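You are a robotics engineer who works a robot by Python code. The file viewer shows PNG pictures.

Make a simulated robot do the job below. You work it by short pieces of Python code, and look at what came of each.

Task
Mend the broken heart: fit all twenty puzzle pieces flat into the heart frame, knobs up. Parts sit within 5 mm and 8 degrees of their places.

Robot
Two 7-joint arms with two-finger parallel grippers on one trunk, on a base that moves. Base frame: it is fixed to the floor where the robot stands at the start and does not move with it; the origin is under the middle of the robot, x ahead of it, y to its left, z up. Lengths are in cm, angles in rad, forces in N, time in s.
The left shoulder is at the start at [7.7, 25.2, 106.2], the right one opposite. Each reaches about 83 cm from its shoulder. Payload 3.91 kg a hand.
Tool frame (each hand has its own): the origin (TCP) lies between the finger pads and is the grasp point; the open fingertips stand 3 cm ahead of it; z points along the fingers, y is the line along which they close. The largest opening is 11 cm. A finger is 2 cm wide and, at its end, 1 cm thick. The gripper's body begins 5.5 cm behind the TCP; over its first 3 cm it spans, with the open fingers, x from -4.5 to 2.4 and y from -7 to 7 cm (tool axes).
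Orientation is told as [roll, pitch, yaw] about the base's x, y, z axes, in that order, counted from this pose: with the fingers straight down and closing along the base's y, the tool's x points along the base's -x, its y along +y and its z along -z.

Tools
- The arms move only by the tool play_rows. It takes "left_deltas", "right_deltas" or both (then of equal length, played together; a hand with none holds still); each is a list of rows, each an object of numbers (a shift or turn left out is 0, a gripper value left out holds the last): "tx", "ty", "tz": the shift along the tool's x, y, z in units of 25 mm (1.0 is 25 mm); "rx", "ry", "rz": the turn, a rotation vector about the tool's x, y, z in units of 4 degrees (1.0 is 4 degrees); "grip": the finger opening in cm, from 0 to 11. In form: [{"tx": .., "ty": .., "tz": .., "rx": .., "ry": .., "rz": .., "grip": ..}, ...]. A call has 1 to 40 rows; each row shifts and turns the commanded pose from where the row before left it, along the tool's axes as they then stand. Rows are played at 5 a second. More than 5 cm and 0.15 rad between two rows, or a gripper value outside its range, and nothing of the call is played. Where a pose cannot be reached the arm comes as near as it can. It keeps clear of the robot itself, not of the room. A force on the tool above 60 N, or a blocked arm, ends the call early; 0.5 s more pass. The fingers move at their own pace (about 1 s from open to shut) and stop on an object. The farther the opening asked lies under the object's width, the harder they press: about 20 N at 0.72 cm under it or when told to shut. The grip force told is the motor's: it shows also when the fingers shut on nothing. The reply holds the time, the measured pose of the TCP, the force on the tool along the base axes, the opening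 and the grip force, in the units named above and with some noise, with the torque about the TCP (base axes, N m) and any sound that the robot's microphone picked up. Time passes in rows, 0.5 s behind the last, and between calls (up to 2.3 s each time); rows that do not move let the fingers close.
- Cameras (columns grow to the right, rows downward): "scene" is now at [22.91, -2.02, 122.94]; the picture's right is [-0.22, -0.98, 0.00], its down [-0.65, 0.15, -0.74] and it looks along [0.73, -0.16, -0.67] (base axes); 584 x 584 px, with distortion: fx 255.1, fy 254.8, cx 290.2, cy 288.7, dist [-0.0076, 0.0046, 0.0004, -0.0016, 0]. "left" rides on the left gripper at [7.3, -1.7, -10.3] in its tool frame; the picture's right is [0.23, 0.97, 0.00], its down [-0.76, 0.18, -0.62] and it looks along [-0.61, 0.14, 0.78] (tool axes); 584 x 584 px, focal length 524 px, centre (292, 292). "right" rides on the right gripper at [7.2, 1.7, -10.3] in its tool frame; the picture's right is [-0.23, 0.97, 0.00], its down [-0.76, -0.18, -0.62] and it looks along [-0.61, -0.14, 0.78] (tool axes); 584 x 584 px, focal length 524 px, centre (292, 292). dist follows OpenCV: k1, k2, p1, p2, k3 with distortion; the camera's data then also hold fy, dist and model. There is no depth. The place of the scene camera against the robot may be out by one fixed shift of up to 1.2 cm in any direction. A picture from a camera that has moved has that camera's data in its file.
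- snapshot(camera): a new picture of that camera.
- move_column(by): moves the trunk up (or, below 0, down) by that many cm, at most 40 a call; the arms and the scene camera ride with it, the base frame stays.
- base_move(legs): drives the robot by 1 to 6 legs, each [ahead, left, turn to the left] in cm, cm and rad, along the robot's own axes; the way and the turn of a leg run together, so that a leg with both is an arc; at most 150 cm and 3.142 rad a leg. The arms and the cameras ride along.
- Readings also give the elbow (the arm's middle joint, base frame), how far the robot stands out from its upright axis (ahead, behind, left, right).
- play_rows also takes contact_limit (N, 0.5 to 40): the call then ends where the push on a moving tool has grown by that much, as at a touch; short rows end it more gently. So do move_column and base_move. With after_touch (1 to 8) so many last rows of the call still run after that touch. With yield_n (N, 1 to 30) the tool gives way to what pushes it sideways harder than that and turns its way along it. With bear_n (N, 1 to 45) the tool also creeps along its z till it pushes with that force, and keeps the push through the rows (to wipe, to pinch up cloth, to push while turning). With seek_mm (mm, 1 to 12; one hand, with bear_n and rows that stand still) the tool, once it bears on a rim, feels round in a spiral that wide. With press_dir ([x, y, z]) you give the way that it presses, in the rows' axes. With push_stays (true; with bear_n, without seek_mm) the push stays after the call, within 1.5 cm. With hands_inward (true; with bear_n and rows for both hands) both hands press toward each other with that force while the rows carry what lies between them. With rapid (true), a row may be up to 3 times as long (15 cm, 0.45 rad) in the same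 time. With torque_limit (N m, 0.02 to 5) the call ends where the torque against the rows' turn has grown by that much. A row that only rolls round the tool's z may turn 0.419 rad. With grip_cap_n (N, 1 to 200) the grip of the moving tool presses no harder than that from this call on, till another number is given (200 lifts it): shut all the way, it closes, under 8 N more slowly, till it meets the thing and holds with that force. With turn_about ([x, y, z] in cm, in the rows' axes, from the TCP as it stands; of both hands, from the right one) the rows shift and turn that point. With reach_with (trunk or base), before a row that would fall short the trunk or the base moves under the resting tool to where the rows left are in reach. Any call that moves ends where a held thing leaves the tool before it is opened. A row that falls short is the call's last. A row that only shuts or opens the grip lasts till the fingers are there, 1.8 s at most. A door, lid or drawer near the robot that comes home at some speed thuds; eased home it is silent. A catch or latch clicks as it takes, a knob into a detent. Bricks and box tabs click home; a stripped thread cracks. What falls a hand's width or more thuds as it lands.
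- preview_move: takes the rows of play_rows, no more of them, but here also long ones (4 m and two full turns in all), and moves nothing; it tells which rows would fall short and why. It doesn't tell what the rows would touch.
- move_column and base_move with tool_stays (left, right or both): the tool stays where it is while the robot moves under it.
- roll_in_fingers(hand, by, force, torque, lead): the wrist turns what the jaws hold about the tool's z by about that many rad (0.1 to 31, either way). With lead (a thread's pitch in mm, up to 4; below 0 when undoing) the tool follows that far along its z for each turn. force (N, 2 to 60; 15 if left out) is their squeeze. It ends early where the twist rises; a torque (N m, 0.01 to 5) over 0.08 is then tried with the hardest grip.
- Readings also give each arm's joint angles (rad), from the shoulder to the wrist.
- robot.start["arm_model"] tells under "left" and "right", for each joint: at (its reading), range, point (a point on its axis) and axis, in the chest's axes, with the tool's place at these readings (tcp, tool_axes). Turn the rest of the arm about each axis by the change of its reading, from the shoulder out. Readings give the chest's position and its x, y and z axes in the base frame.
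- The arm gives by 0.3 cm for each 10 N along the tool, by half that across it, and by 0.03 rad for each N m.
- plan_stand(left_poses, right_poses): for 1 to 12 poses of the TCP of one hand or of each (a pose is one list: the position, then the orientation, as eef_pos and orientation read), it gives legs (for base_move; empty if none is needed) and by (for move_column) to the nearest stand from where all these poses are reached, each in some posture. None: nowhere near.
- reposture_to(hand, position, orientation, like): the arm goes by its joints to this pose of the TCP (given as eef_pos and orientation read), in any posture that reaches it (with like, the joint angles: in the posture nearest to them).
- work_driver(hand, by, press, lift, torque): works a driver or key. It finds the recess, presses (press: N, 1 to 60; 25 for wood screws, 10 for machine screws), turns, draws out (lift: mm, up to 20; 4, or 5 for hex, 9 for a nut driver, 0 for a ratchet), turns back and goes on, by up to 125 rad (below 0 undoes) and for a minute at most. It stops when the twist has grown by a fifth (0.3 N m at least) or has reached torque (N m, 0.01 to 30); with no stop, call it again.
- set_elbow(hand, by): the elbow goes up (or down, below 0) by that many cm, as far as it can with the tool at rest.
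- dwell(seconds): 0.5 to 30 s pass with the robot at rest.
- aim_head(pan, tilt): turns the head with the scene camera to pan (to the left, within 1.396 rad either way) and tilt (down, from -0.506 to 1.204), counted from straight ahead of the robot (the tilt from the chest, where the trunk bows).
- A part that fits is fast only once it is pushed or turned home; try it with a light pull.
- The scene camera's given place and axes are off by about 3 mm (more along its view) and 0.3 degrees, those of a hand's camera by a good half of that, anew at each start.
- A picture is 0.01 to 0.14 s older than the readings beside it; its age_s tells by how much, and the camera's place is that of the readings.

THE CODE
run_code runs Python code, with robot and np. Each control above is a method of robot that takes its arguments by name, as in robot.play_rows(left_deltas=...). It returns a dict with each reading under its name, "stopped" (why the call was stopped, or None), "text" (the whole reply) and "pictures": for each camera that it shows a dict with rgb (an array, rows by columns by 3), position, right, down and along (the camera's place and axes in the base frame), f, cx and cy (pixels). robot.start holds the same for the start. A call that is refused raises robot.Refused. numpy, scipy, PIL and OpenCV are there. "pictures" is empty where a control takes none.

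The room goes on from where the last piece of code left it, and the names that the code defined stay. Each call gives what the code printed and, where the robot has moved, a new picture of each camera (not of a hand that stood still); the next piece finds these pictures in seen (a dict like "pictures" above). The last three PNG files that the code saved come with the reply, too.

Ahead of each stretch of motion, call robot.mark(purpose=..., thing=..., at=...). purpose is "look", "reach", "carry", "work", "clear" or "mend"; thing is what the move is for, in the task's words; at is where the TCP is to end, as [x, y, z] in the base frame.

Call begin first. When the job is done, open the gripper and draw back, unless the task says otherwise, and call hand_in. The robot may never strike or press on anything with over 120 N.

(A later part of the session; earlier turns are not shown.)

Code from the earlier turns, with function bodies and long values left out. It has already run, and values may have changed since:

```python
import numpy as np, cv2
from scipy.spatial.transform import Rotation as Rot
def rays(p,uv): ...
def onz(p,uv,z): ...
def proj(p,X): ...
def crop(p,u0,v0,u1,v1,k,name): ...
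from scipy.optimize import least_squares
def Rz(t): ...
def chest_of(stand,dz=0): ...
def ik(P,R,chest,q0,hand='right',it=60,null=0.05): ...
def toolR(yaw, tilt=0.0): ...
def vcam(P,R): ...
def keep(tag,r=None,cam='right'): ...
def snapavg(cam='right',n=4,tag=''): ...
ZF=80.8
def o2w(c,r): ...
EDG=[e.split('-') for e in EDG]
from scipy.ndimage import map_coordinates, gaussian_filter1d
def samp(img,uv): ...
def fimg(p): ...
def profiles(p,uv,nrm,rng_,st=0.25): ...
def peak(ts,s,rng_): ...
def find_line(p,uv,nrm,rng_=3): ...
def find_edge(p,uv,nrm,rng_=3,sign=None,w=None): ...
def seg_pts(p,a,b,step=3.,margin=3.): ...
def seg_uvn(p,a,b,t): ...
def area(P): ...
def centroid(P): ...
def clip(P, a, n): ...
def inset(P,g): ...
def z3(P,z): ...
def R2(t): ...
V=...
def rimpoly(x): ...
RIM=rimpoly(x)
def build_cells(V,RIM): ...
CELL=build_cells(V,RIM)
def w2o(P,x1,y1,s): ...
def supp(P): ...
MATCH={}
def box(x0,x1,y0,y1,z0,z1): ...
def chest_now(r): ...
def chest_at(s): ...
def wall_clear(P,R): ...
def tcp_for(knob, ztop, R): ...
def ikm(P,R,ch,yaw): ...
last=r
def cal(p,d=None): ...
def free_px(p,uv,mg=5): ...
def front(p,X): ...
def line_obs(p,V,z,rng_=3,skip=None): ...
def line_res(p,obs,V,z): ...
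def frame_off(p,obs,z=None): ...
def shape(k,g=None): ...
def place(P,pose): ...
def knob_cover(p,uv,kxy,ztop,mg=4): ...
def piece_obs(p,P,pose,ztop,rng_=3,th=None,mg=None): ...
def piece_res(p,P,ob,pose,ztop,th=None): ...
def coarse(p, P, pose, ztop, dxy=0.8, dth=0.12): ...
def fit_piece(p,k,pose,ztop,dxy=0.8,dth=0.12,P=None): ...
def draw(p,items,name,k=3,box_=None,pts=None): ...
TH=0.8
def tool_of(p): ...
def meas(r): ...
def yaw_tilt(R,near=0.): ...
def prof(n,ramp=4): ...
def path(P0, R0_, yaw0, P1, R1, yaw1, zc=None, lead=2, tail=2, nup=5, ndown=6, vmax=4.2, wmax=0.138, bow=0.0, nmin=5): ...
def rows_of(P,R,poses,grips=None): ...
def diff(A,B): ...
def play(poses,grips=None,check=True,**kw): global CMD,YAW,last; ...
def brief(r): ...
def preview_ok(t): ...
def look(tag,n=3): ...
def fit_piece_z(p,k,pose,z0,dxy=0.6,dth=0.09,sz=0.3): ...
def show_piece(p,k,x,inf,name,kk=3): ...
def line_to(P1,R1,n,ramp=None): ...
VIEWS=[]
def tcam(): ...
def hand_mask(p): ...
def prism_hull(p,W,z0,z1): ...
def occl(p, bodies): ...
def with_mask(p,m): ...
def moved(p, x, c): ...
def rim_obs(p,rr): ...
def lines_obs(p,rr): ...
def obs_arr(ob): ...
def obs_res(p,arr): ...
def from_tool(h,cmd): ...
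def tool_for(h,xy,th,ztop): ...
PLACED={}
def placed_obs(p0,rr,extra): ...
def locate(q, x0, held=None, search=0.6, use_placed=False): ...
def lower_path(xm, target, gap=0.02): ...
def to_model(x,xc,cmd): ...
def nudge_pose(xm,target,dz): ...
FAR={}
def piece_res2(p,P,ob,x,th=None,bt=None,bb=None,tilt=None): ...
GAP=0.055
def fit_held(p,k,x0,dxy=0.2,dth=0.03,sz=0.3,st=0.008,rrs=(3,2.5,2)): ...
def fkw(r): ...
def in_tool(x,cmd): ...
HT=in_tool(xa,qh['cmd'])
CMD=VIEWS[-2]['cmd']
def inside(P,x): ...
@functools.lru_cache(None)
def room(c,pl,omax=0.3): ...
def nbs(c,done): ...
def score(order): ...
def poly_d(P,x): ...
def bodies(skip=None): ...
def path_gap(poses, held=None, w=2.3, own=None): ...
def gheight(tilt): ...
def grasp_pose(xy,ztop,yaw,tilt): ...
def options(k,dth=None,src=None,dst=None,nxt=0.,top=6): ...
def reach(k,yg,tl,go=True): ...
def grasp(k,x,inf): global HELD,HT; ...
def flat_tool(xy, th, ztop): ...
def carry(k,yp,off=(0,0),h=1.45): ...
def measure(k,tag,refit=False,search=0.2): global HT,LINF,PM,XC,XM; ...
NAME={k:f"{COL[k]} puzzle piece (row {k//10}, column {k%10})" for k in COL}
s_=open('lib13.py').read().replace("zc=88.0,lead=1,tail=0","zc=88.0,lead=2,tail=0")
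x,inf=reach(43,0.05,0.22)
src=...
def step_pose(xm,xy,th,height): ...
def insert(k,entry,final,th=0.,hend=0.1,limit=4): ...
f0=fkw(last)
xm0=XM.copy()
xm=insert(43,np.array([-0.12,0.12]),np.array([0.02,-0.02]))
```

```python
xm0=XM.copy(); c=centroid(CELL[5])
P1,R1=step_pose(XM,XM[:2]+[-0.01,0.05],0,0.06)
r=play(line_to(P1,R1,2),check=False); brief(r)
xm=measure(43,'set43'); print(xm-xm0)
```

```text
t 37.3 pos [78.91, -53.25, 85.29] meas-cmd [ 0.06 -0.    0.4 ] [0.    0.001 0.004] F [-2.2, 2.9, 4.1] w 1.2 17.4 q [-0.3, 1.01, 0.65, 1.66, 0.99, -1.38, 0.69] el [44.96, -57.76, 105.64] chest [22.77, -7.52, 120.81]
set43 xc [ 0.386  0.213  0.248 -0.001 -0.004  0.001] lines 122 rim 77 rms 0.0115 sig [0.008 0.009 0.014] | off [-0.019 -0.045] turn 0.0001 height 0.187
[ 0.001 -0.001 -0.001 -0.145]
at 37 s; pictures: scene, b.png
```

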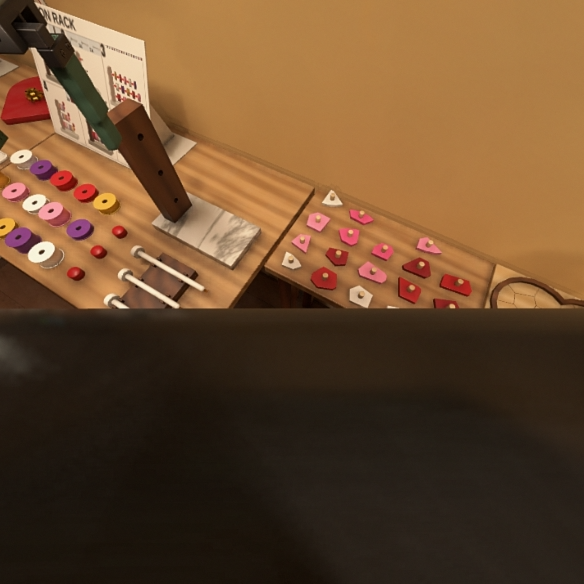

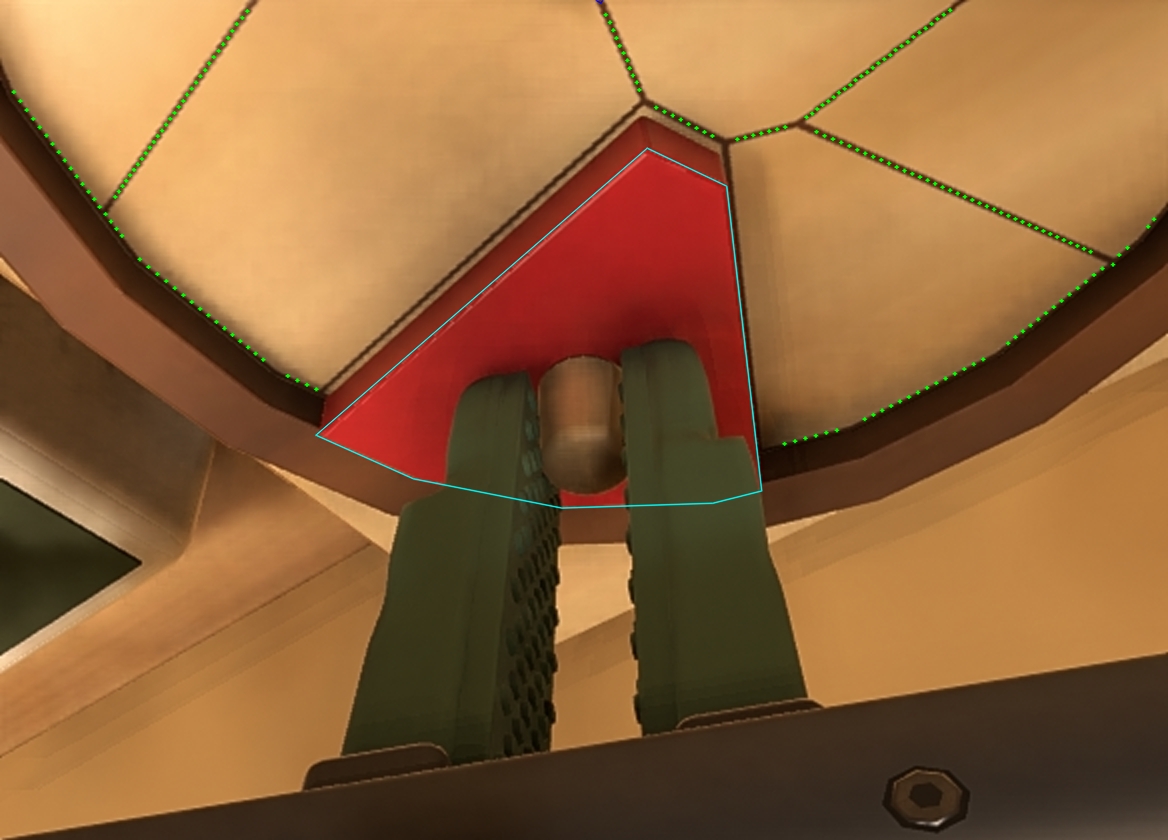

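```python
robot.mark(purpose="clear",thing=NAME[43],at=CMD[0].round(1).tolist())
xm0=XM.copy(); qprev=VIEWS[-1]
r=play([CMD],[2.3],check=False); brief(r)
xm=measure(43,'open43'); print(xm-xm0)
q=VIEWS[-1]
a=draw(qprev,[],None,4,box_=[140,30,420,280]); b=draw(PM,[(z3(place(shape(43),xm0[:3]),ZF+TH),(0,255,255)),(z3(place(shape(43),xm0[:3]),ZF),(0,0,255))],'a.png',5,box_=[140,30,420,280])
crop(q,140,30,420,280,5,'b.png')
```

```text
t 38.3 pos [78.93, -53.26, 85.27] meas-cmd [ 0.08 -0.01  0.38] [-0.001  0.001  0.004] F [0.6, 0.6, 1.8] w 2.28 0.5 q [-0.3, 1.01, 0.65, 1.66, 0.99, -1.38, 0.69] el [44.96, -57.76, 105.64] chest [22.81, -7.56, 120.8]
open43 xc [ 0.434  0.134  0.24  -0.002 -0.005  0.001] lines 118 rim 73 rms 0.011 sig [0.008 0.009 0.015] | off [ 0.03  -0.125] turn 0.0006 height 0.178
[ 0.049 -0.079  0.001 -0.009]
at 38 s; pictures: scene, right, a.png, b.png
```

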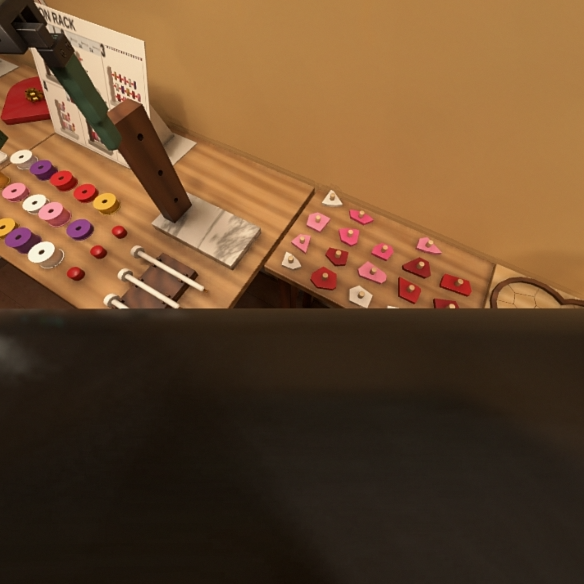

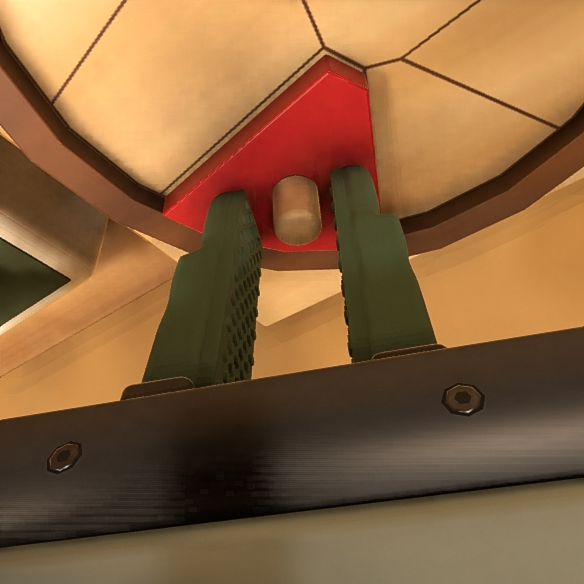

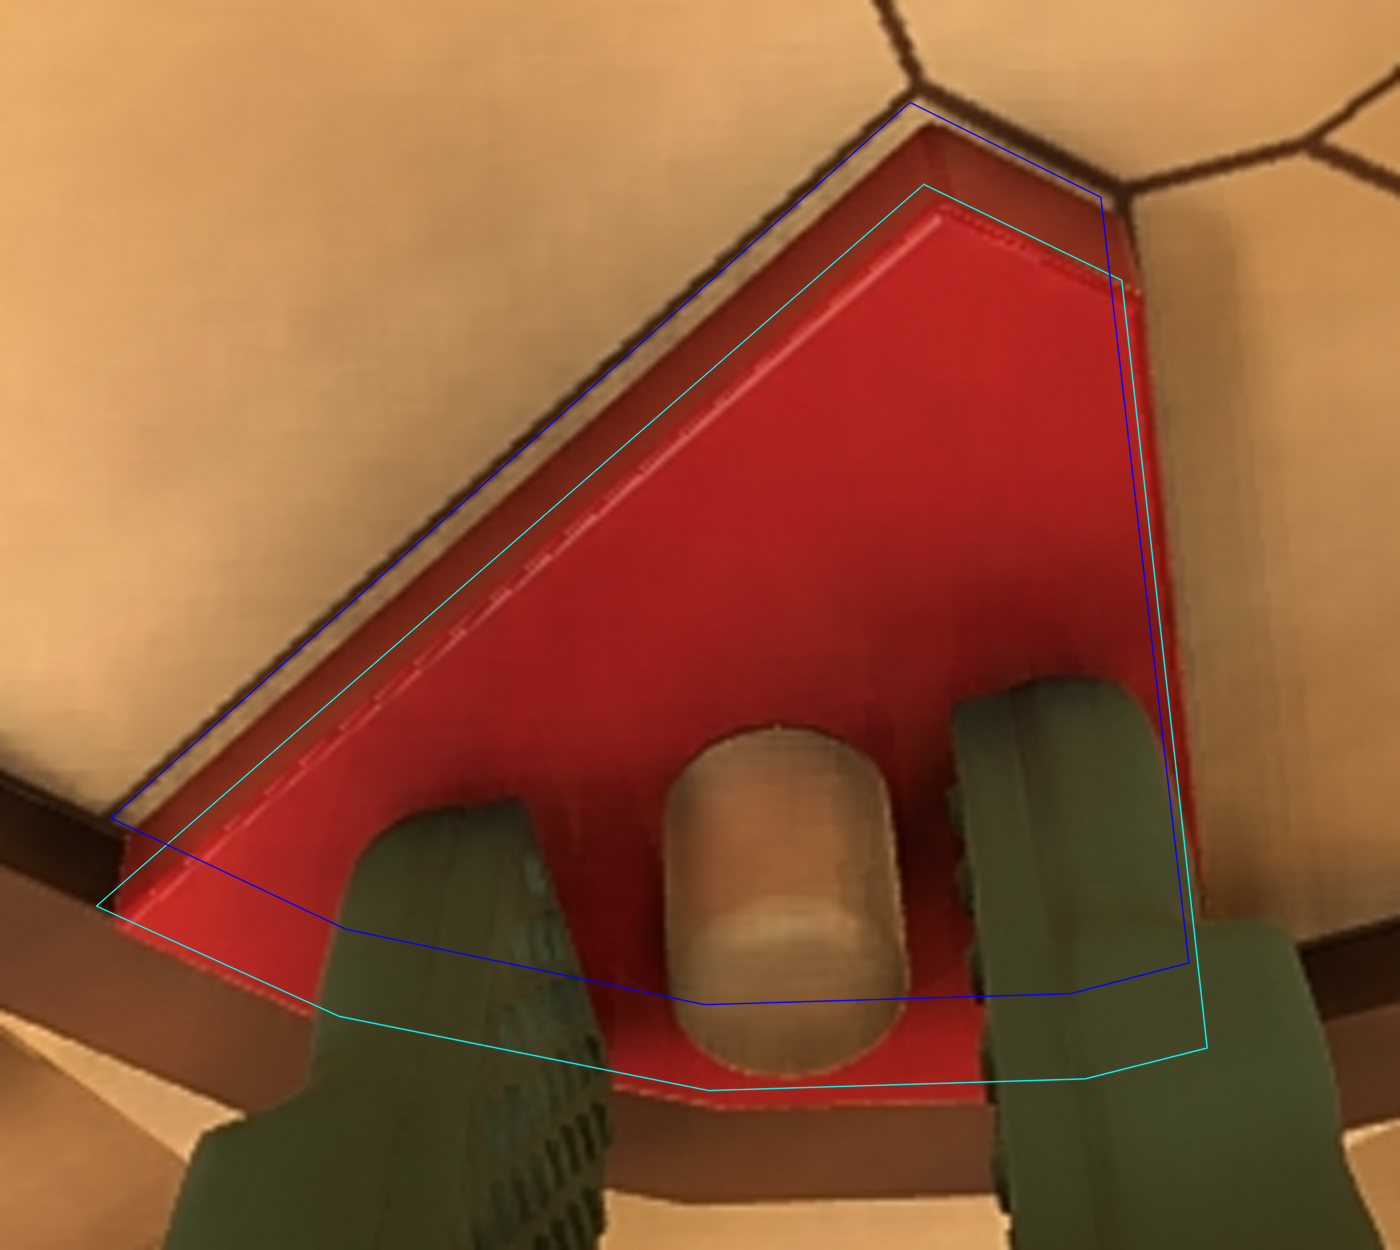

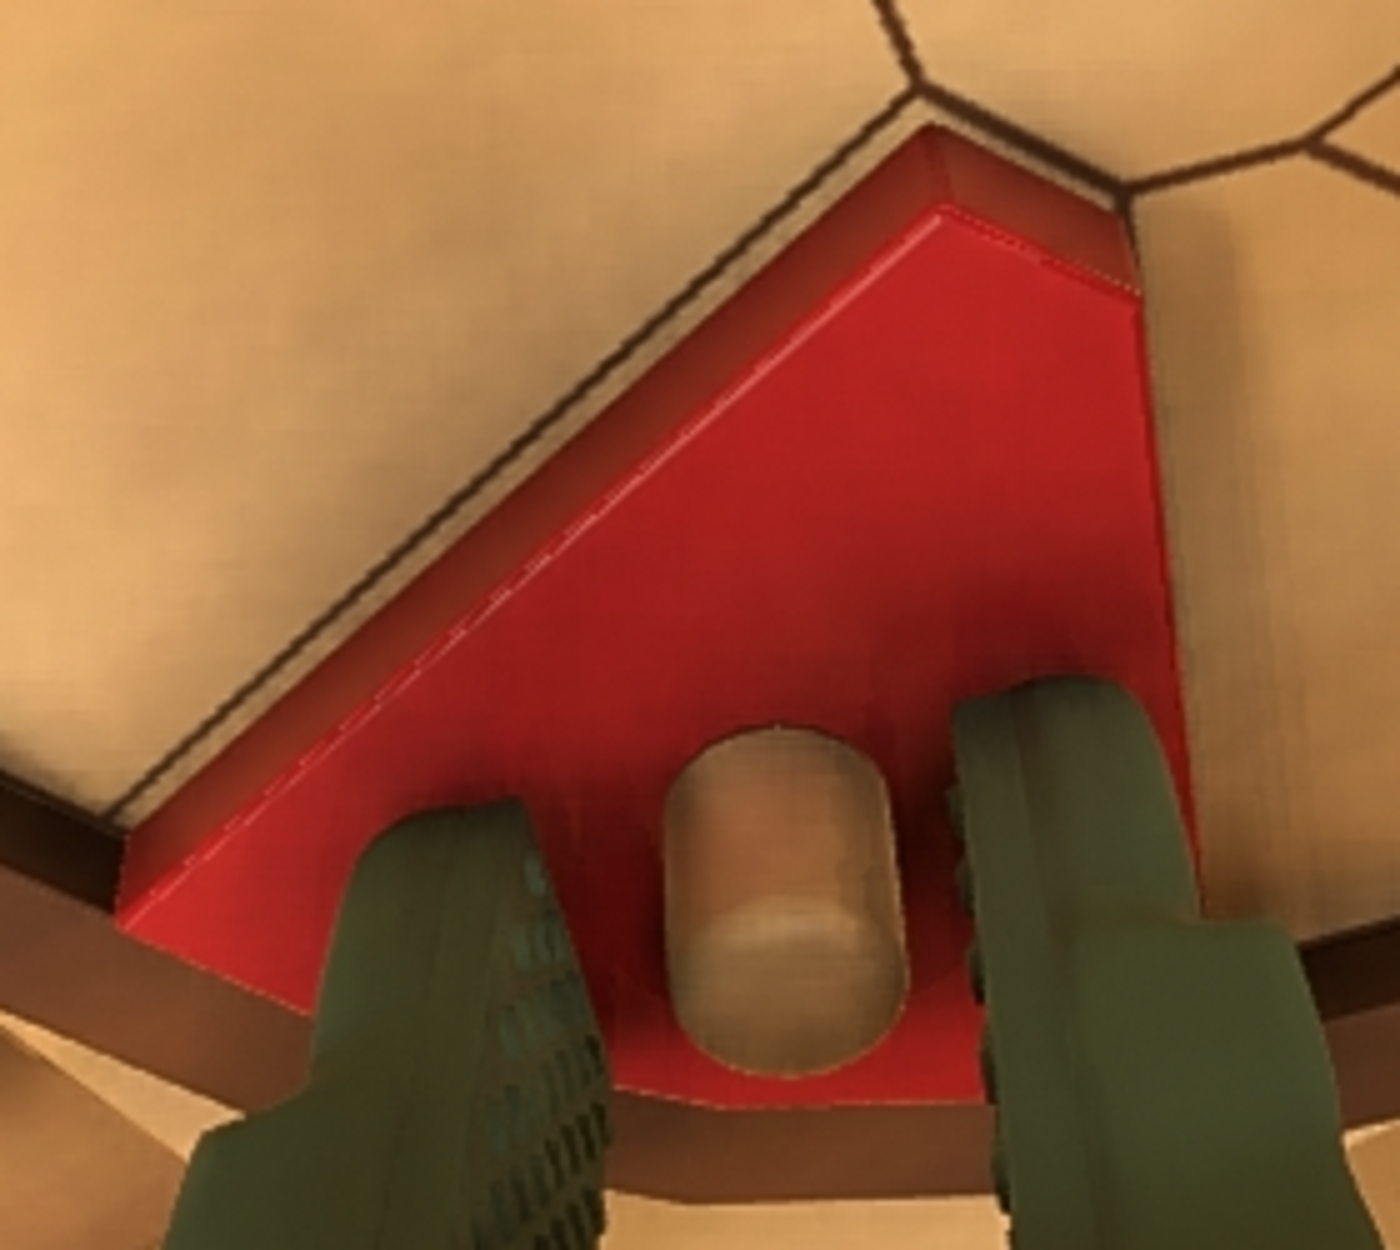

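```python
BAV=[]
for nm,p_ in FAR.items(): BAV.append((nm,p_))
for v in VIEWS:
    if v['tag'] in('over18','open18','over43','open43'):
        k=45 if '18' in v['tag'] else 43
        xh=v['held'][1] if 'held' in v else (np.r_[72.418,-48.837,0,82.835] if v['tag']=='over18' else np.r_[72.31,-48.53,0,81.65])
        pl=PLACED; PLACED={} if k==45 else pl
        pm_,x_,inf=locate(v,v.get('xc',np.r_[0.4,0.15,-0.05,0,0,0]),held=(k,xh),search=0.3); PLACED=pl
        BAV.append((v['tag'],with_mask(pm_,np.maximum(occl(v,[(k,xh)]),occl(pm_,list(PLACED.items())) if k==43 else 0))))
for nm,p_ in BAV:
    ob=rim_obs(p_,3); d=obs_res(p_,obs_arr(ob)); idx=np.array([int(np.argmin(np.linalg.norm(RIM-o[0],axis=1))) for o in ob]); top=np.array([o[2]>ZF for o in ob])
    print(nm,' '.join(f"{i}{'T' if top[idx==i][0] else ''}:{d[idx==i][:2].mean():.2f}/{d[idx==i][-2:].mean():.2f}" for i in sorted(set(idx)) if (idx==i).sum()>2))
crop(VIEWS[-4],380,60,584,260,6,'a.png'); crop(BAV[4][1],0,0,200,260,5,'b.png')
```

```text
Rr 10T:0.04/-0.01 13T:0.01/0.01
H1 0:0.01/0.00 1:0.00/0.01 2:0.01/0.01 3:0.01/0.01 4:0.01/0.01 5:-0.01/-0.01 6:-0.02/-0.03 7:-0.06/-0.06 9T:-0.00/-0.00 10T:0.01/-0.01 13T:0.00/-0.02 16:-0.04/-0.04 17:-0.05/-0.03 18:0.00/0.00 19:0.01/0.00 20:0.00/-0.00 21:0.00/-0.00
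H2 0:0.01/0.00 1:0.01/-0.00 2:0.01/0.02 3:0.01/0.01 4:0.01/0.01 5:-0.01/-0.01 6:-0.03/-0.04 7:-0.06/-0.05 9T:0.00/0.00 10T:0.02/-0.02 13T:-0.00/-0.01 16:-0.04/-0.04 17:-0.02/-0.02 18:-0.00/0.00 19:0.01/0.00 20:0.01/-0.00 21:-0.01/-0.00
H3 0:0.01/0.00 1:0.00/0.01 2:-0.00/0.01 3:-0.01/-0.01 4:-0.01/-0.01 5:-0.03/-0.03 7T:-0.02/-0.01 8T:0.02/0.07 9T:0.01/0.01 10T:0.01/0.01 22:-0.02/-0.01
over18 1:0.00/0.01 2:0.02/-0.00 3:0.01/0.01 4:0.01/0.01 13T:-0.00/0.01 14T:-0.01/-0.04 15:0.01/-0.06 16:-0.03/-0.04 17:-0.03/-0.03 18:-0.01/0.00 19:0.01/0.01
open18 13T:0.03/-0.00 14T:-0.01/-0.04 15:-0.01/-0.07 16:-0.03/-0.05 17:-0.04/-0.03 18:-0.01/-0.00 22:0.00/0.00
over43 15:0.02/-0.05 16:0.00/-0.02 17:-0.01/-0.01 20:0.01/0.01 21:0.00/0.00 22:-0.00/-0.00 23:-0.02/-0.02
open43 15:0.03/-0.05 16:0.00/-0.01 17:0.00/0.00 21:0.00/-0.00 22:-0.01/-0.01
at 38 s; pictures: a.png, b.png
```

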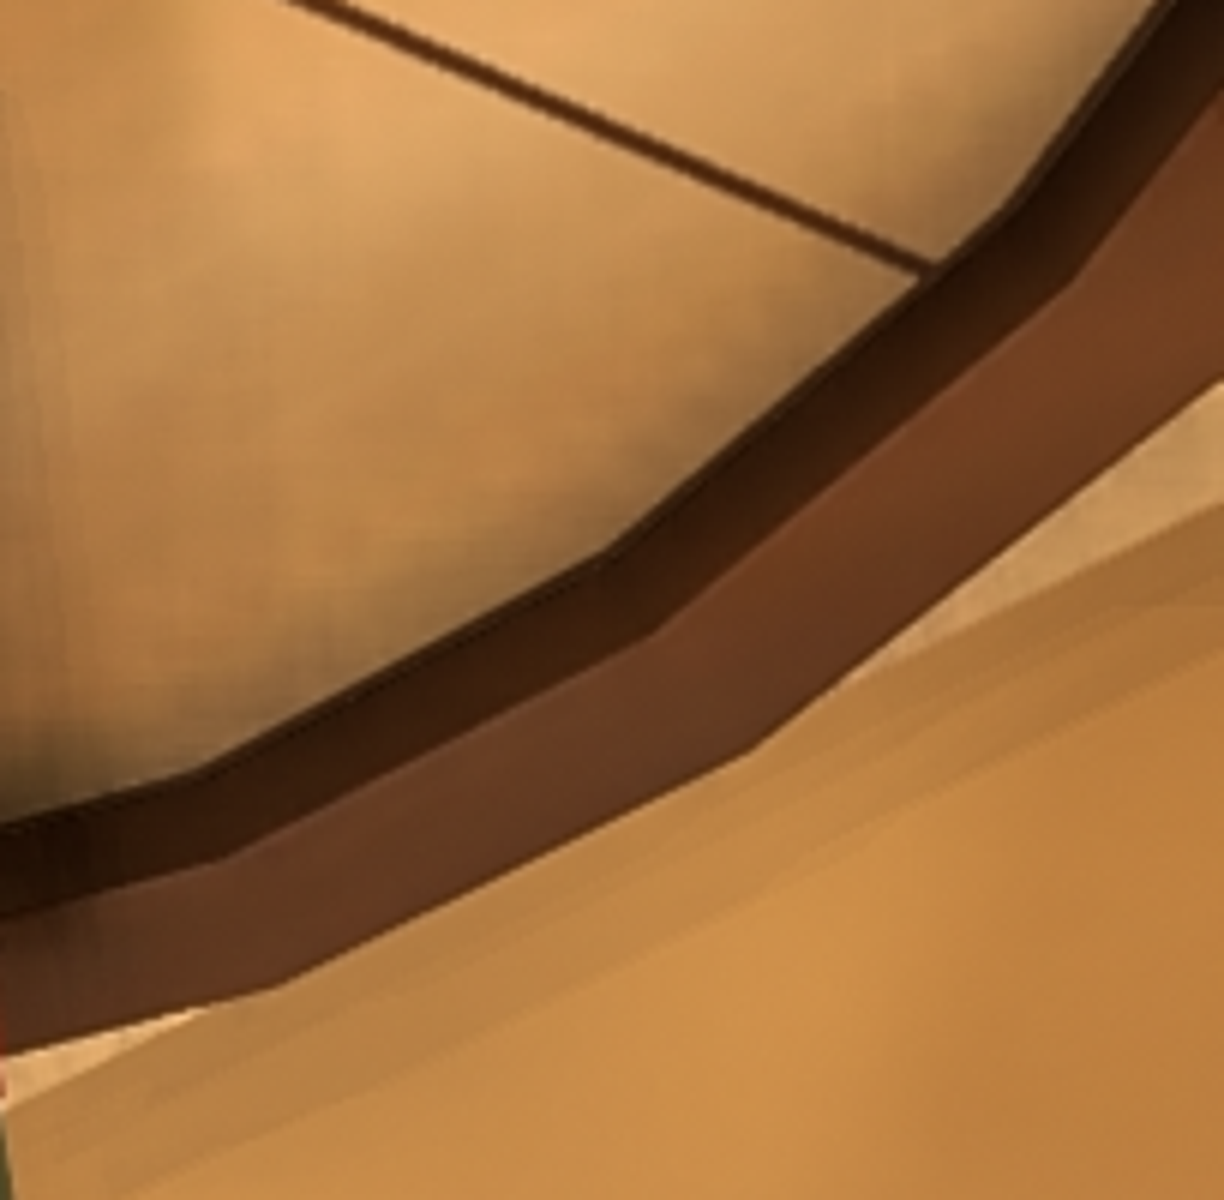

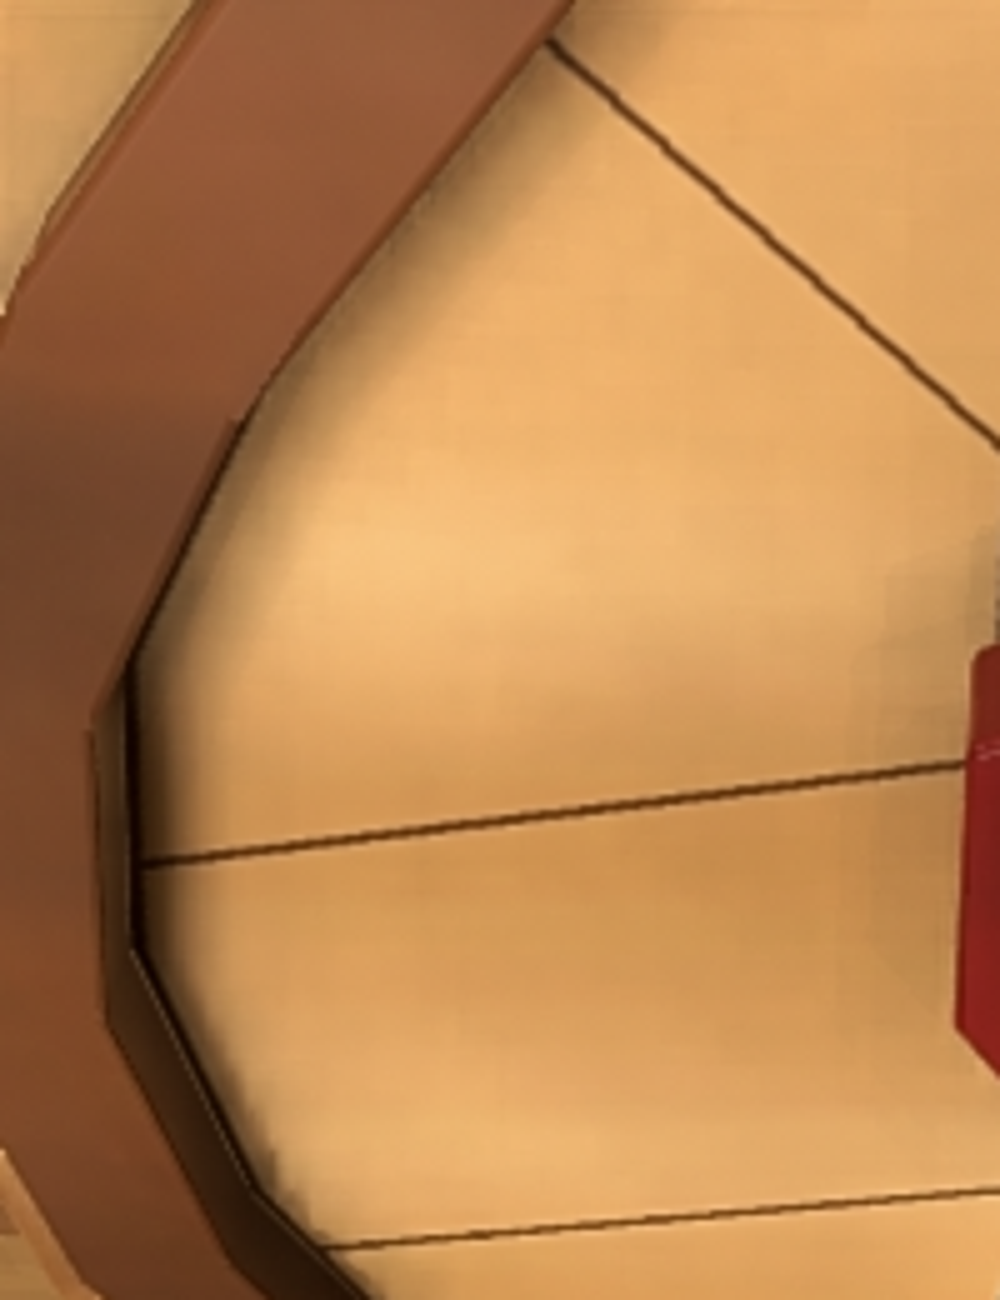

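```python
src=r'''
def offs(P,a):
    e=np.roll(P,-1,0)-P; e/=np.linalg.norm(e,axis=1,keepdims=True); n=np.c_[e[:,1],-e[:,0]]; m=np.roll(n,1,0)
    return P+a*(n+m)/(1+(n*m).sum(1))[:,None]
def rim_feats(G):
    # kind: (offset from the outline, height)
    return {'a':(-G['hw'],0),'b':(G['a'],G['h']),'B':(G['a']+G['bv'],G['h']),'c':(G['w'],G['h']),'d':(G['w']+G['wd'],0)}
def rim_obs2(p,rr,G,OUT,kinds='abBcd',free_cells=None):
    ob=[]; cam=p['position']; F=rim_feats(G); PO={k:offs(OUT,v[0]) for k,v in F.items()}
    for i in range(len(OUT)):
        j=(i+1)%len(OUT); e=OUT[j]-OUT[i]; nout=np.array([e[1],-e[0]])/np.linalg.norm(e)
        if not front(p,z3(PO['c'][[i,j]],ZF+1)): continue
        for kd in kinds:
            P=PO[kd]; z=ZF+F[kd][1]; tn=-nout@(cam[:2]-P[i])/(cam[2]-ZF)
            pxcm=523.6/np.linalg.norm(np.r_[(P[i]+P[j])/2,z]-cam)
            if kd=='a' and tn<0.05: continue
            if kd=='b' and tn>-0.27: continue
            if kd=='B' and tn*G['h']*pxcm<5: continue
            if kd=='c' and tn<0.02: continue
            if kd=='d' and tn>-0.1: continue
            A,B=np.r_[P[i],z],np.r_[P[j],z]; t=seg_pts(p,A,B,5,5)
            if len(t)==0: continue
            uv,n=seg_uvn(p,A,B,t); n=n*np.sign((proj(p,A+np.r_[nout*0.1,0])-proj(p,A))[0]@n[0]); ok=free_px(p,uv,rr+3)
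            if not ok.any(): continue
            uv,n=uv[ok],n[ok]; off,s=find_edge(p,uv,n,rr,sign=-1 if kd in 'ab' else 1)
            ob+=[(i,j,kd,uv[k]+off[k]*n[k]) for k in range(len(uv)) if s[k]>(3 if kd=='B' else 6)]
    return ob
'''
open('lib15.py','w').write(src); exec(src)
# half width of the inner lines as the edge finder sees it
for nm,p_ in BAV[1::2]+BAV[4::2]:
    ws=[]
    for a,b in EDG:
        A,B=np.r_[V[a],ZF],np.r_[V[b],ZF]
        if not front(p_,[A,B]): continue
        t=seg_pts(p_,A,B,5,8)
        if len(t)==0: continue
        uv,n=seg_uvn(p_,A,B,t); ok=free_px(p_,uv,8)
        if not ok.any(): continue
        uv,n=uv[ok],n[ok]; o1,_=find_edge(p_,uv,n,3,sign=1); o2,_=find_edge(p_,uv,n,3,sign=-1)
        d=(onz(p_,uv+o1[:,None]*n,ZF)-onz(p_,uv+o2[:,None]*n,ZF))[:,:2]; e=(B-A)[:2]/np.linalg.norm(B-A); ws+=list(np.abs(d[:,0]*e[1]-d[:,1]*e[0]))
    print(nm,np.median(ws))
h1=np.c_[RIM[:13,0],RIM[:13,1]+43.8876]
def outpoly(x):
    h=x[2:28].reshape(-1,2).copy(); h[0,1]=0; h[-1,1]=0
    P=np.r_[h,(h[1:-1]*[1,-1])[::-1]]
    return (P-[72,0])@R2(x[1]).T+[72,x[0]]
GK=['a','h','bv','w','wd']
def Gof(x): return dict(zip(GK,x[28:33]),hw=0.035)
xr=np.r_[-43.8876,0,h1.ravel(),0.06,0.7,0.0,1.2,0.0]
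for rr in (4,3,2):
    OB=[rim_obs2(p_,rr,Gof(xr),outpoly(xr)) for nm,p_ in BAV]; xs=xr.copy()
    AR=[(np.array([o[0] for o in ob]),np.array([o[1] for o in ob]),np.array([o[2] for o in ob]),rays(p_,[o[3] for o in ob]),p_['position']) for ob,(nm,p_) in zip(OB,BAV)]
    def res(x):
        O=outpoly(x); F=rim_feats(Gof(x)); out=[]
        for I,J,K,v,o in AR:
            off=np.array([F[k][0] for k in K]); z=ZF+np.array([F[k][1] for k in K]); W=(o+v*((z-o[2])/v[:,2])[:,None])[:,:2]
            e=O[J]-O[I]; e/=np.linalg.norm(e,axis=1,keepdims=True); d=W-O[I]; out.append(d[:,0]*e[:,1]-d[:,1]*e[:,0]-off)
        return np.r_[np.concatenate(out),0.05*(x-xs)]
    s=least_squares(res,xr,loss='soft_l1',f_scale=0.01); xr=s.x; print(rr,xr[:2],Gof(xr),np.std(s.fun))
i0=0
for (nm,p_),a in zip(BAV,AR):
    d=s.fun[i0:i0+len(a[0])]; i0+=len(d); print(nm,{k:(int((a[2]==k).sum()),round(float(np.median(d[a[2]==k])),3),round(float(np.std(d[a[2]==k])),3)) for k in 'abBcd' if (a[2]==k).any()})
OUT=outpoly(xr); GR=Gof(xr); print(np.linalg.norm(np.diff(OUT[:13],axis=0),axis=1)); print((OUT-RIM)[:13].T)
```

```text
H1 0.14529316548341892
H3 0.11805492818863444
open18 0.09179710221542553
open43 0.07689169572423574
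over18 0.08604609008171446
over43 0.07179720556060373
4 [-43.908   0.001] {'a': np.float64(0.030006638533998285), 'h': np.float64(0.6555501182318046), 'bv': np.float64(0.03608178420275386), 'w': np.float64(1.1787786916524476), 'wd': np.float64(-0.02150418826065827), 'hw': 0.035} 0.02202830605543399
3 [-43.908   0.001] {'a': np.float64(0.029401671747688086), 'h': np.float64(0.6553093611492397), 'bv': np.float64(0.03686734252038858), 'w': np.float64(1.1782105380422747), 'wd': np.float64(-0.02042998992791988), 'hw': 0.035} 0.018983056307912884
2 [-43.909   0.001] {'a': np.float64(0.02921349133017981), 'h': np.float64(0.653989929551833), 'bv': np.float64(0.03789699780347584), 'w': np.float64(1.179443438449735), 'wd': np.float64(-0.021049864299447683), 'hw': 0.035} 0.018933319489547858
Rr {'a': (1, -0.028, 0.0), 'b': (35, 0.0, 0.009), 'c': (2, -0.05, 0.015), 'd': (63, -0.011, 0.014)}
H1 {'a': (47, 0.005, 0.019), 'b': (1, 0.003, 0.0), 'B': (33, -0.032, 0.014), 'c': (63, -0.019, 0.019), 'd': (48, 0.002, 0.003)}
H2 {'a': (47, 0.004, 0.017), 'b': (1, 0.005, 0.0), 'B': (36, -0.037, 0.016), 'c': (63, -0.02, 0.021), 'd': (48, 0.003, 0.003)}
H3 {'a': (36, 0.007, 0.01), 'B': (9, -0.021, 0.004), 'c': (39, 0.001, 0.016), 'd': (14, 0.005, 0.008)}
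over18 {'a': (66, -0.001, 0.018), 'B': (44, -0.0, 0.012), 'c': (35, 0.0, 0.008)}
open18 {'a': (44, -0.017, 0.016), 'B': (38, -0.005, 0.015), 'c': (23, -0.005, 0.007)}
over43 {'a': (86, 0.001, 0.005), 'B': (80, 0.01, 0.013), 'c': (54, 0.012, 0.006)}
open43 {'a': (71, 0.0, 0.005), 'B': (68, 0.01, 0.015), 'c': (54, 0.015, 0.013)}
[ 2.472  2.43   2.468  2.448  2.449  2.434  2.476  2.491  2.421  2.481 14.577  0.796]
[[ 0.018  0.035  0.035  0.036  0.003  0.026  0.046  0.071  0.166  0.226  0.016  0.022  0.062]
 [-0.014  0.002  0.002  0.013  0.021 -0.018 -0.033 -0.022  0.004  0.116 -0.058 -0.09  -0.031]]
at 38 s; pictures: none, as the robot has not moved
```

```python
src=r'''
def run_ba(BAV,V,OUT,GR,rr=2.5,verbose=True):
    names=list(V); nv=len(BAV); data=[]
    for nm,p_ in BAV:
        lo=[o for o in line_obs(rim_masked(p_,OUT,GR),V,ZF,rr)]; ro=rim_obs2(p_,rr,GR,OUT)
        data.append(dict(ia=np.array([names.index(o[0]) for o in lo],int),ib=np.array([names.index(o[1]) for o in lo],int),lv=rays(p_,[o[2] for o in lo]) if lo else np.zeros((0,3)),
            I=np.array([o[0] for o in ro]),J=np.array([o[1] for o in ro]),K=np.array(['abBcd'.index(o[2]) for o in ro]),rv=rays(p_,[o[3] for o in ro]),o=np.array(p_['position'])))
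    GK=['a','h','bv','w','wd','px']; x0=np.r_[np.zeros(6*nv),np.ravel([V[n] for n in names]),OUT.ravel(),[GR.get(k,0) for k in GK]]; n1=6*nv; n2=n1+2*len(names); n3=n2+48
    wp=np.r_[np.tile([.03]*3+[1.]*3,nv),np.full(n3-n1,0.05),np.full(6,0.02)]; ih=[n for n,_ in BAV].index('H1'); wp[6*ih:6*ih+6]=[10,10,10,1,1,300]
    def res(x,split=False):
        X=x[n1:n2].reshape(-1,2); O=x[n2:n3].reshape(-1,2); G=dict(zip(GK,x[n3:]),hw=0.03); F=rim_feats(G); fo=np.array([F[k][0] for k in 'abBcd']); fz=np.array([F[k][1] for k in 'abBcd']); out=[]
        for i,d in enumerate(data):
            R=Rot.from_rotvec(x[6*i+3:6*i+6]).as_matrix(); o=d['o']+x[6*i:6*i+3]
            v=d['lv']@R.T; W=(o+v*((ZF-o[2])/v[:,2])[:,None])[:,:2]; e=X[d['ib']]-X[d['ia']]; e/=np.linalg.norm(e,axis=1,keepdims=True); q=W-X[d['ia']]; out.append(q[:,0]*e[:,1]-q[:,1]*e[:,0])
            v=d['rv']@R.T; t=(ZF+fz[d['K']]-o[2])/v[:,2]; W=(o+v*t[:,None])[:,:2]; e=O[d['J']]-O[d['I']]; e/=np.linalg.norm(e,axis=1,keepdims=True); q=W-O[d['I']]
            out.append(0.7*(q[:,0]*e[:,1]-q[:,1]*e[:,0]-fo[d['K']]-G['px']*t/523.6*np.array([-1,-1,0,1,1])[d['K']]))
        return out if split else np.r_[np.concatenate(out),wp*(x-x0)]
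    s=least_squares(res,x0,loss='soft_l1',f_scale=0.01,x_scale='jac',max_nfev=25); x=s.x; out=res(x,True)
    if verbose:
        for i,(nm,p_) in enumerate(BAV):
            d=out[2*i+1]/0.7; K=data[i]['K']; print(nm,x[6*i:6*i+6],'lines %.4f'%np.std(out[2*i]),{k:(int((K==j).sum()),round(float(np.median(d[K==j])),3),round(float(np.std(d[K==j])),3)) for j,k in enumerate('abBcd') if (K==j).sum()>3})
    B2=[(nm,moved(p_,x[6*i:6*i+6],np.array(p_['position']))) for i,(nm,p_) in enumerate(BAV)]
    return B2,dict(zip(names,x[n1:n2].reshape(-1,2))),x[n2:n3].reshape(-1,2),dict(zip(GK,[float(v) for v in x[n3:]]),hw=0.03)
def rim_masked(p,OUT,G):
    m=np.zeros((584,584),np.uint8); O=offs(OUT,-0.03)
    for i in range(len(O)):
        W=O[[i,(i+1)%len(O)]]
        if front(p,z3(W,ZF+1)): cv2.fillConvexPoly(m,prism_hull(p,W,ZF,ZF+G['h']),1)
    q=dict(p); q['_d']=np.minimum(p['_d'],cv2.distanceTransform(1-m,cv2.DIST_L2,3)); return q
'''
open('lib16.py','w').write(src); exec(src)
import time; t0=time.time()
B2,V2,OUT2,GR2=run_ba(BAV,V,OUT,GR,verbose=False)
B2,V2,OUT2,GR2=run_ba(B2,V2,OUT2,GR2,2); print(GR2,time.time()-t0)
print(np.linalg.norm(np.roll(OUT2,-1,0)-OUT2,axis=1)); print(max(np.linalg.norm(V2[n]-V[n]) for n in V)); print(np.c_[OUT2[1:12],OUT2[:12:-1],OUT2[1:12,1]+OUT2[:12:-1,1]])
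```

```text
Rr [-0.008 -0.006 -0.02  -0.001  0.    -0.   ] lines 0.0087 {'b': (35, -0.001, 0.009), 'd': (64, 0.0, 0.006)}
H1 [ 0.     0.     0.    -0.001  0.001  0.   ] lines 0.0049 {'a': (46, 0.005, 0.009), 'B': (30, -0.024, 0.009), 'c': (60, 0.003, 0.013), 'd': (48, 0.0, 0.003)}
H2 [-0.004 -0.005 -0.002 -0.001  0.001  0.   ] lines 0.0050 {'a': (46, 0.005, 0.008), 'B': (30, -0.028, 0.01), 'c': (61, 0.004, 0.013), 'd': (49, -0.0, 0.003)}
H3 [-0.019  0.01  -0.051 -0.001  0.001  0.   ] lines 0.0033 {'a': (36, -0.003, 0.008), 'B': (10, -0.02, 0.004), 'c': (40, 0.0, 0.008), 'd': (14, -0.002, 0.003)}
over18 [-0.033 -0.027  0.003 -0.     0.001  0.   ] lines 0.0030 {'a': (65, 0.001, 0.008), 'B': (44, 0.008, 0.009), 'c': (34, -0.001, 0.01)}
open18 [-0.034 -0.028  0.003 -0.     0.001  0.   ] lines 0.0040 {'a': (45, -0.004, 0.009), 'B': (37, 0.008, 0.009), 'c': (22, -0.001, 0.004)}
over43 [-0.041 -0.019 -0.013 -0.001  0.     0.   ] lines 0.0024 {'a': (84, -0.002, 0.006), 'B': (77, 0.003, 0.008), 'c': (54, -0.003, 0.006)}
open43 [-0.04  -0.027 -0.008 -0.     0.     0.001] lines 0.0029 {'a': (70, -0.003, 0.005), 'B': (69, 0.003, 0.008), 'c': (54, -0.001, 0.005)}
{'a': 0.057696151492784176, 'h': 0.6313945099815902, 'bv': 0.05050965369614818, 'w': 1.2367914893543808, 'wd': 0.0015358769309939762, 'px': -0.3388493185988312, 'hw': 0.03} 4.770782947540283
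[ 2.496  2.449  2.402  2.428  2.464  2.441  2.405  2.377  2.502  2.416 14.576  0.772  0.845 14.466  2.494  2.406  2.397  2.478  2.429  2.457  2.404  2.433  2.42   2.484]
0.19289393518782721
[[ 82.902 -41.955  82.896 -45.994 -87.95 ]
 [ 83.638 -39.62   83.643 -48.296 -87.916]
 [ 83.626 -37.218  83.647 -50.729 -87.947]
 [ 82.881 -34.908  82.917 -53.02  -87.927]
 [ 81.421 -32.923  81.486 -55.017 -87.94 ]
 [ 79.442 -31.494  79.521 -56.445 -87.939]
 [ 77.146 -30.777  77.163 -57.206 -87.984]
 [ 74.77  -30.765  74.766 -57.204 -87.969]
 [ 72.392 -31.545  72.472 -56.478 -88.023]
 [ 70.444 -32.974  70.458 -55.007 -87.981]
 [ 60.163 -43.306  60.214 -44.794 -88.1  ]]
at 38 s; pictures: none, as the robot has not moved
```

```python
src=r'''
GAM=2.2
def find_edge(p,uv,nrm,rng_=3,sign=None,w=None):
    ts,pr=profiles(p,uv,nrm,rng_+1)
    d=gaussian_filter1d(pr,2.5,axis=1,order=1,mode='nearest')*4
    if w is not None: s=(d*np.asarray(w).reshape(-1,1,3)).sum(2)
    elif sign is not None: s=sign*d.mean(2)
    else: s=np.linalg.norm(d,axis=2)
    off,st=peak(ts,s,rng_)
    lin=(np.clip(pr,0,None)/255)**GAM; dl=gaussian_filter1d(lin,2.5,axis=1,order=1,mode='nearest')
    i=np.clip(np.round((off-ts[0])/(ts[1]-ts[0])).astype(int),0,len(ts)-1); dirn=dl[np.arange(len(i)),i]
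    if w is not None: dirn=np.broadcast_to(np.asarray(w).reshape(-1,3),dirn.shape)
    s2=(dl*dirn[:,None,:]).sum(2); s2=s2/np.maximum(np.abs(s2).max(1,keepdims=True),1e-12)
    near=np.abs(ts[None]-off[:,None])<=1.0; j=np.argmax(np.where(near,s2,-9),1); j=np.clip(j,1,len(ts)-2); n=np.arange(len(j))
    a,b,c=s2[n,j-1],s2[n,j],s2[n,j+1]; den=a-2*b+c; ok=(b>=a)&(b>=c)&(den<0)
    o2=ts[j]+0.5*(a-c)/np.minimum(den,-1e-9)*(ts[1]-ts[0])
    return np.where(ok,o2,off),st
'''
open('lib17.py','w').write(src); exec(src)
s_=open('lib16.py').read()
s_=s_.replace("return out if split else np.r_[np.concatenate(out),wp*(x-x0)]","""e=O[0]-O[12]; e/=np.linalg.norm(e); n=np.array([-e[1],e[0]]); M=O[:12:-1]-2*((O[:12:-1]-O[0])@n)[:,None]*n
        return out if split else np.r_[np.concatenate(out),wp*(x-x0),0.7*(M-O[1:12]).ravel()]""")
open('lib16.py','w').write(s_); exec(s_)
B2,V2,OUT2,GR2=run_ba(B2,V2,OUT2,GR2,2,verbose=False)
B2,V2,OUT2,GR2=run_ba(B2,V2,OUT2,GR2,2); print(GR2)
print(np.linalg.norm(np.roll(OUT2,-1,0)-OUT2,axis=1))
ii=[n for n in V if not n.startswith('b')]; A=np.array([V[n] for n in ii]); B=np.array([V2[n] for n in ii])
M=np.linalg.lstsq(np.c_[A-A.mean(0),np.ones(len(A))],B-A,rcond=None)[0]; print(M.round(4))
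```

```text
Rr [-0.009 -0.001 -0.008 -0.     0.    -0.   ] lines 0.0087 {'b': (35, 0.0, 0.009), 'd': (64, 0.002, 0.007)}
H1 [ 0.     0.     0.    -0.     0.001  0.   ] lines 0.0048 {'a': (45, 0.004, 0.008), 'B': (33, -0.015, 0.012), 'c': (61, 0.001, 0.012), 'd': (49, -0.0, 0.003)}
H2 [-0.004  0.001 -0.006 -0.     0.    -0.   ] lines 0.0049 {'a': (46, 0.003, 0.008), 'B': (33, -0.018, 0.013), 'c': (61, 0.003, 0.015), 'd': (49, -0.0, 0.003)}
H3 [-0.002  0.012 -0.017 -0.     0.    -0.   ] lines 0.0032 {'a': (36, 0.0, 0.005), 'B': (10, -0.014, 0.004), 'c': (40, 0.0, 0.009), 'd': (14, -0.004, 0.004)}
over18 [-0.018  0.001  0.001 -0.     0.     0.   ] lines 0.0029 {'a': (65, -0.001, 0.008), 'B': (43, 0.006, 0.008), 'c': (34, 0.0, 0.009)}
open18 [-0.019  0.     0.     0.     0.     0.   ] lines 0.0039 {'a': (44, -0.005, 0.009), 'B': (38, 0.007, 0.009), 'c': (22, 0.001, 0.004)}
over43 [-0.017  0.001 -0.    -0.     0.001  0.   ] lines 0.0024 {'a': (84, -0.0, 0.007), 'B': (79, 0.001, 0.011), 'c': (55, -0.002, 0.006)}
open43 [-0.019  0.004 -0.003 -0.     0.     0.   ] lines 0.0029 {'a': (72, -0.001, 0.006), 'B': (69, -0.0, 0.011), 'c': (54, -0.001, 0.005)}
{'a': 0.058686136770016696, 'h': 0.6447860720672951, 'bv': 0.048262795095792094, 'w': 1.2202797880763003, 'wd': 0.0006566786212176262, 'px': -0.1257084515142342, 'hw': 0.03}
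[ 2.484  2.427  2.422  2.411  2.451  2.428  2.454  2.401  2.426  2.452 14.521  0.8    0.803 14.517  2.46   2.418  2.405  2.456  2.426  2.453  2.409  2.426  2.421  2.481]
[[-0.005  0.   ]
 [-0.002 -0.002]
 [-0.187 -0.092]]
at 38 s; pictures: none, as the robot has not moved
```

```python
sh=np.array([0.187,0.092]); V={n:v+sh for n,v in V2.items()}; OUT=OUT2+sh; GR=GR2; RIM=OUT; RIMH=GR['h']
BAV=[(nm,moved(p_,np.r_[sh,0,0,0,0],np.zeros(3))) for nm,p_ in B2]
CELL=build_cells(V,OUT)
src=r'''
def rim_obs(p,rr):
    F=rim_feats(GR); PO={k:offs(OUT,v[0]) for k,v in F.items()}; out=[]
    for i,j,kd,uv in rim_obs2(p,rr,GR,OUT):
        if kd=='B': continue
        P=PO[kd]; e=P[j]-P[i]; n=np.array([e[1],-e[0]])/np.linalg.norm(e)
        b=n*GR['px']*(-1 if kd in 'ab' else 1)*np.linalg.norm(np.r_[P[i],ZF]-p['position'])/523.6
        out.append((P[i]+b,P[j]+b,ZF+F[kd][1],uv,'r'))
    return out
def lines_obs(p,rr): return [(V[a],V[b],ZF,uv,'l') for a,b,uv,s in line_obs(rim_masked(p,OUT,GR),V,ZF,rr)]
'''
open('lib18.py','w').write(src); exec(src)
VW={v['tag']:v for v in VIEWS}
def replay(k,tags,x0,xc0,gaps=(0.055,)):
    global GAP,PLACED
    g0=GAP
    for g in gaps:
        GAP=g; out=[]
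        for t in tags[:-2]:
            v=VW[t]; x,inf=fit_held(v,k,x0,0.15,0.03); out.append((t,x.round(3),round(inf['rms'],4)))
        h=in_tool(x,v['cmd']); v=VW[tags[-2]]; x,inf=fit_held(v,k,from_tool(h,v['cmd']),0); h=in_tool(x,v['cmd']); out.append((tags[-2],x.round(3),round(inf['rms'],4)))
        v=VW[tags[-1]]; xh=from_tool(h,v['cmd']); pl=PLACED; PLACED={a:b for a,b in pl.items() if a!=k}
        pm_,xc_,inf=locate(v,xc0,held=(k,xh),search=0.2); PLACED=pl; xm=to_model(xh,xc_,v['cmd'])
        print(k,g,*out,sep='\n   '); print('   ->',xc_,round(inf['rms'],4),'off',xm[:2]-centroid(CELL[MATCH[k][0]]),round(xm[2],4),'height',round(xm[3]-TH-ZF,3))
    GAP=g0
replay(43,['hover43','grasp43','over43','set43'],np.r_[82.154,-4.135,0.455,80.6],np.r_[0.386,0.213,0.248,0,0,0],(0.055,0.07))
replay(45,['hover45','grasp45','over18','down18e'],np.r_[82.2,-22.95,-0.277,80.6],np.r_[0.18,0.07,0,0,0,0],(0.055,0.07))
```

```text
43
   0.055
   ('hover43', array([82.087, -4.133,  0.455, 80.684, -0.   ,  0.001]), 0.0137)
   ('grasp43', array([82.087, -4.14 ,  0.455, 80.811,  0.   ,  0.006]), 0.0078)
   ('over43', array([ 79.385, -53.347,  -0.005,  83.183,  -0.002,   0.004]), 0.0058)
   -> [ 0.431  0.222  0.158 -0.001 -0.     0.001] 0.0043 off [-0.03  -0.033] 0.0023 height 0.185
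43
   0.07
   ('hover43', array([82.021, -4.127,  0.454, 80.782, -0.   ,  0.002]), 0.0128)
   ('grasp43', array([82.025, -4.133,  0.457, 80.886,  0.001,  0.013]), 0.0077)
   ('over43', array([ 79.336, -53.315,  -0.004,  83.249,  -0.   ,   0.009]), 0.0075)
   -> [ 0.431  0.222  0.158 -0.001 -0.     0.001] 0.0043 off [-0.078 -0.002] 0.0031 height 0.251
45
   0.055
   ('hover45', array([ 82.272, -22.964,  -0.273,  80.504,   0.005,  -0.016]), 0.0121)
   ('grasp45', array([ 82.227, -22.968,  -0.279,  80.62 ,  -0.01 ,  -0.015]), 0.0121)
   ('over18', array([ 72.39 , -48.841,   0.001,  82.86 ,  -0.009,  -0.002]), 0.0057)
   -> [ 0.221  0.077 -0.018 -0.     0.004  0.003] 0.0046 off [-0.074  0.046] 0.0003 height 0.043
45
   0.07
   ('hover45', array([ 82.208, -22.955,  -0.271,  80.587,   0.007,  -0.017]), 0.0113)
   ('grasp45', array([ 82.176, -22.961,  -0.278,  80.675,  -0.009,  -0.018]), 0.0133)
   ('over18', array([ 72.335, -48.848,   0.001,  82.918,  -0.008,  -0.003]), 0.0056)
   -> [ 0.221  0.077 -0.018 -0.     0.004  0.003] 0.0046 off [-0.128  0.039] 0.0008 height 0.102
at 38 s; pictures: none, as the robot has not moved
```

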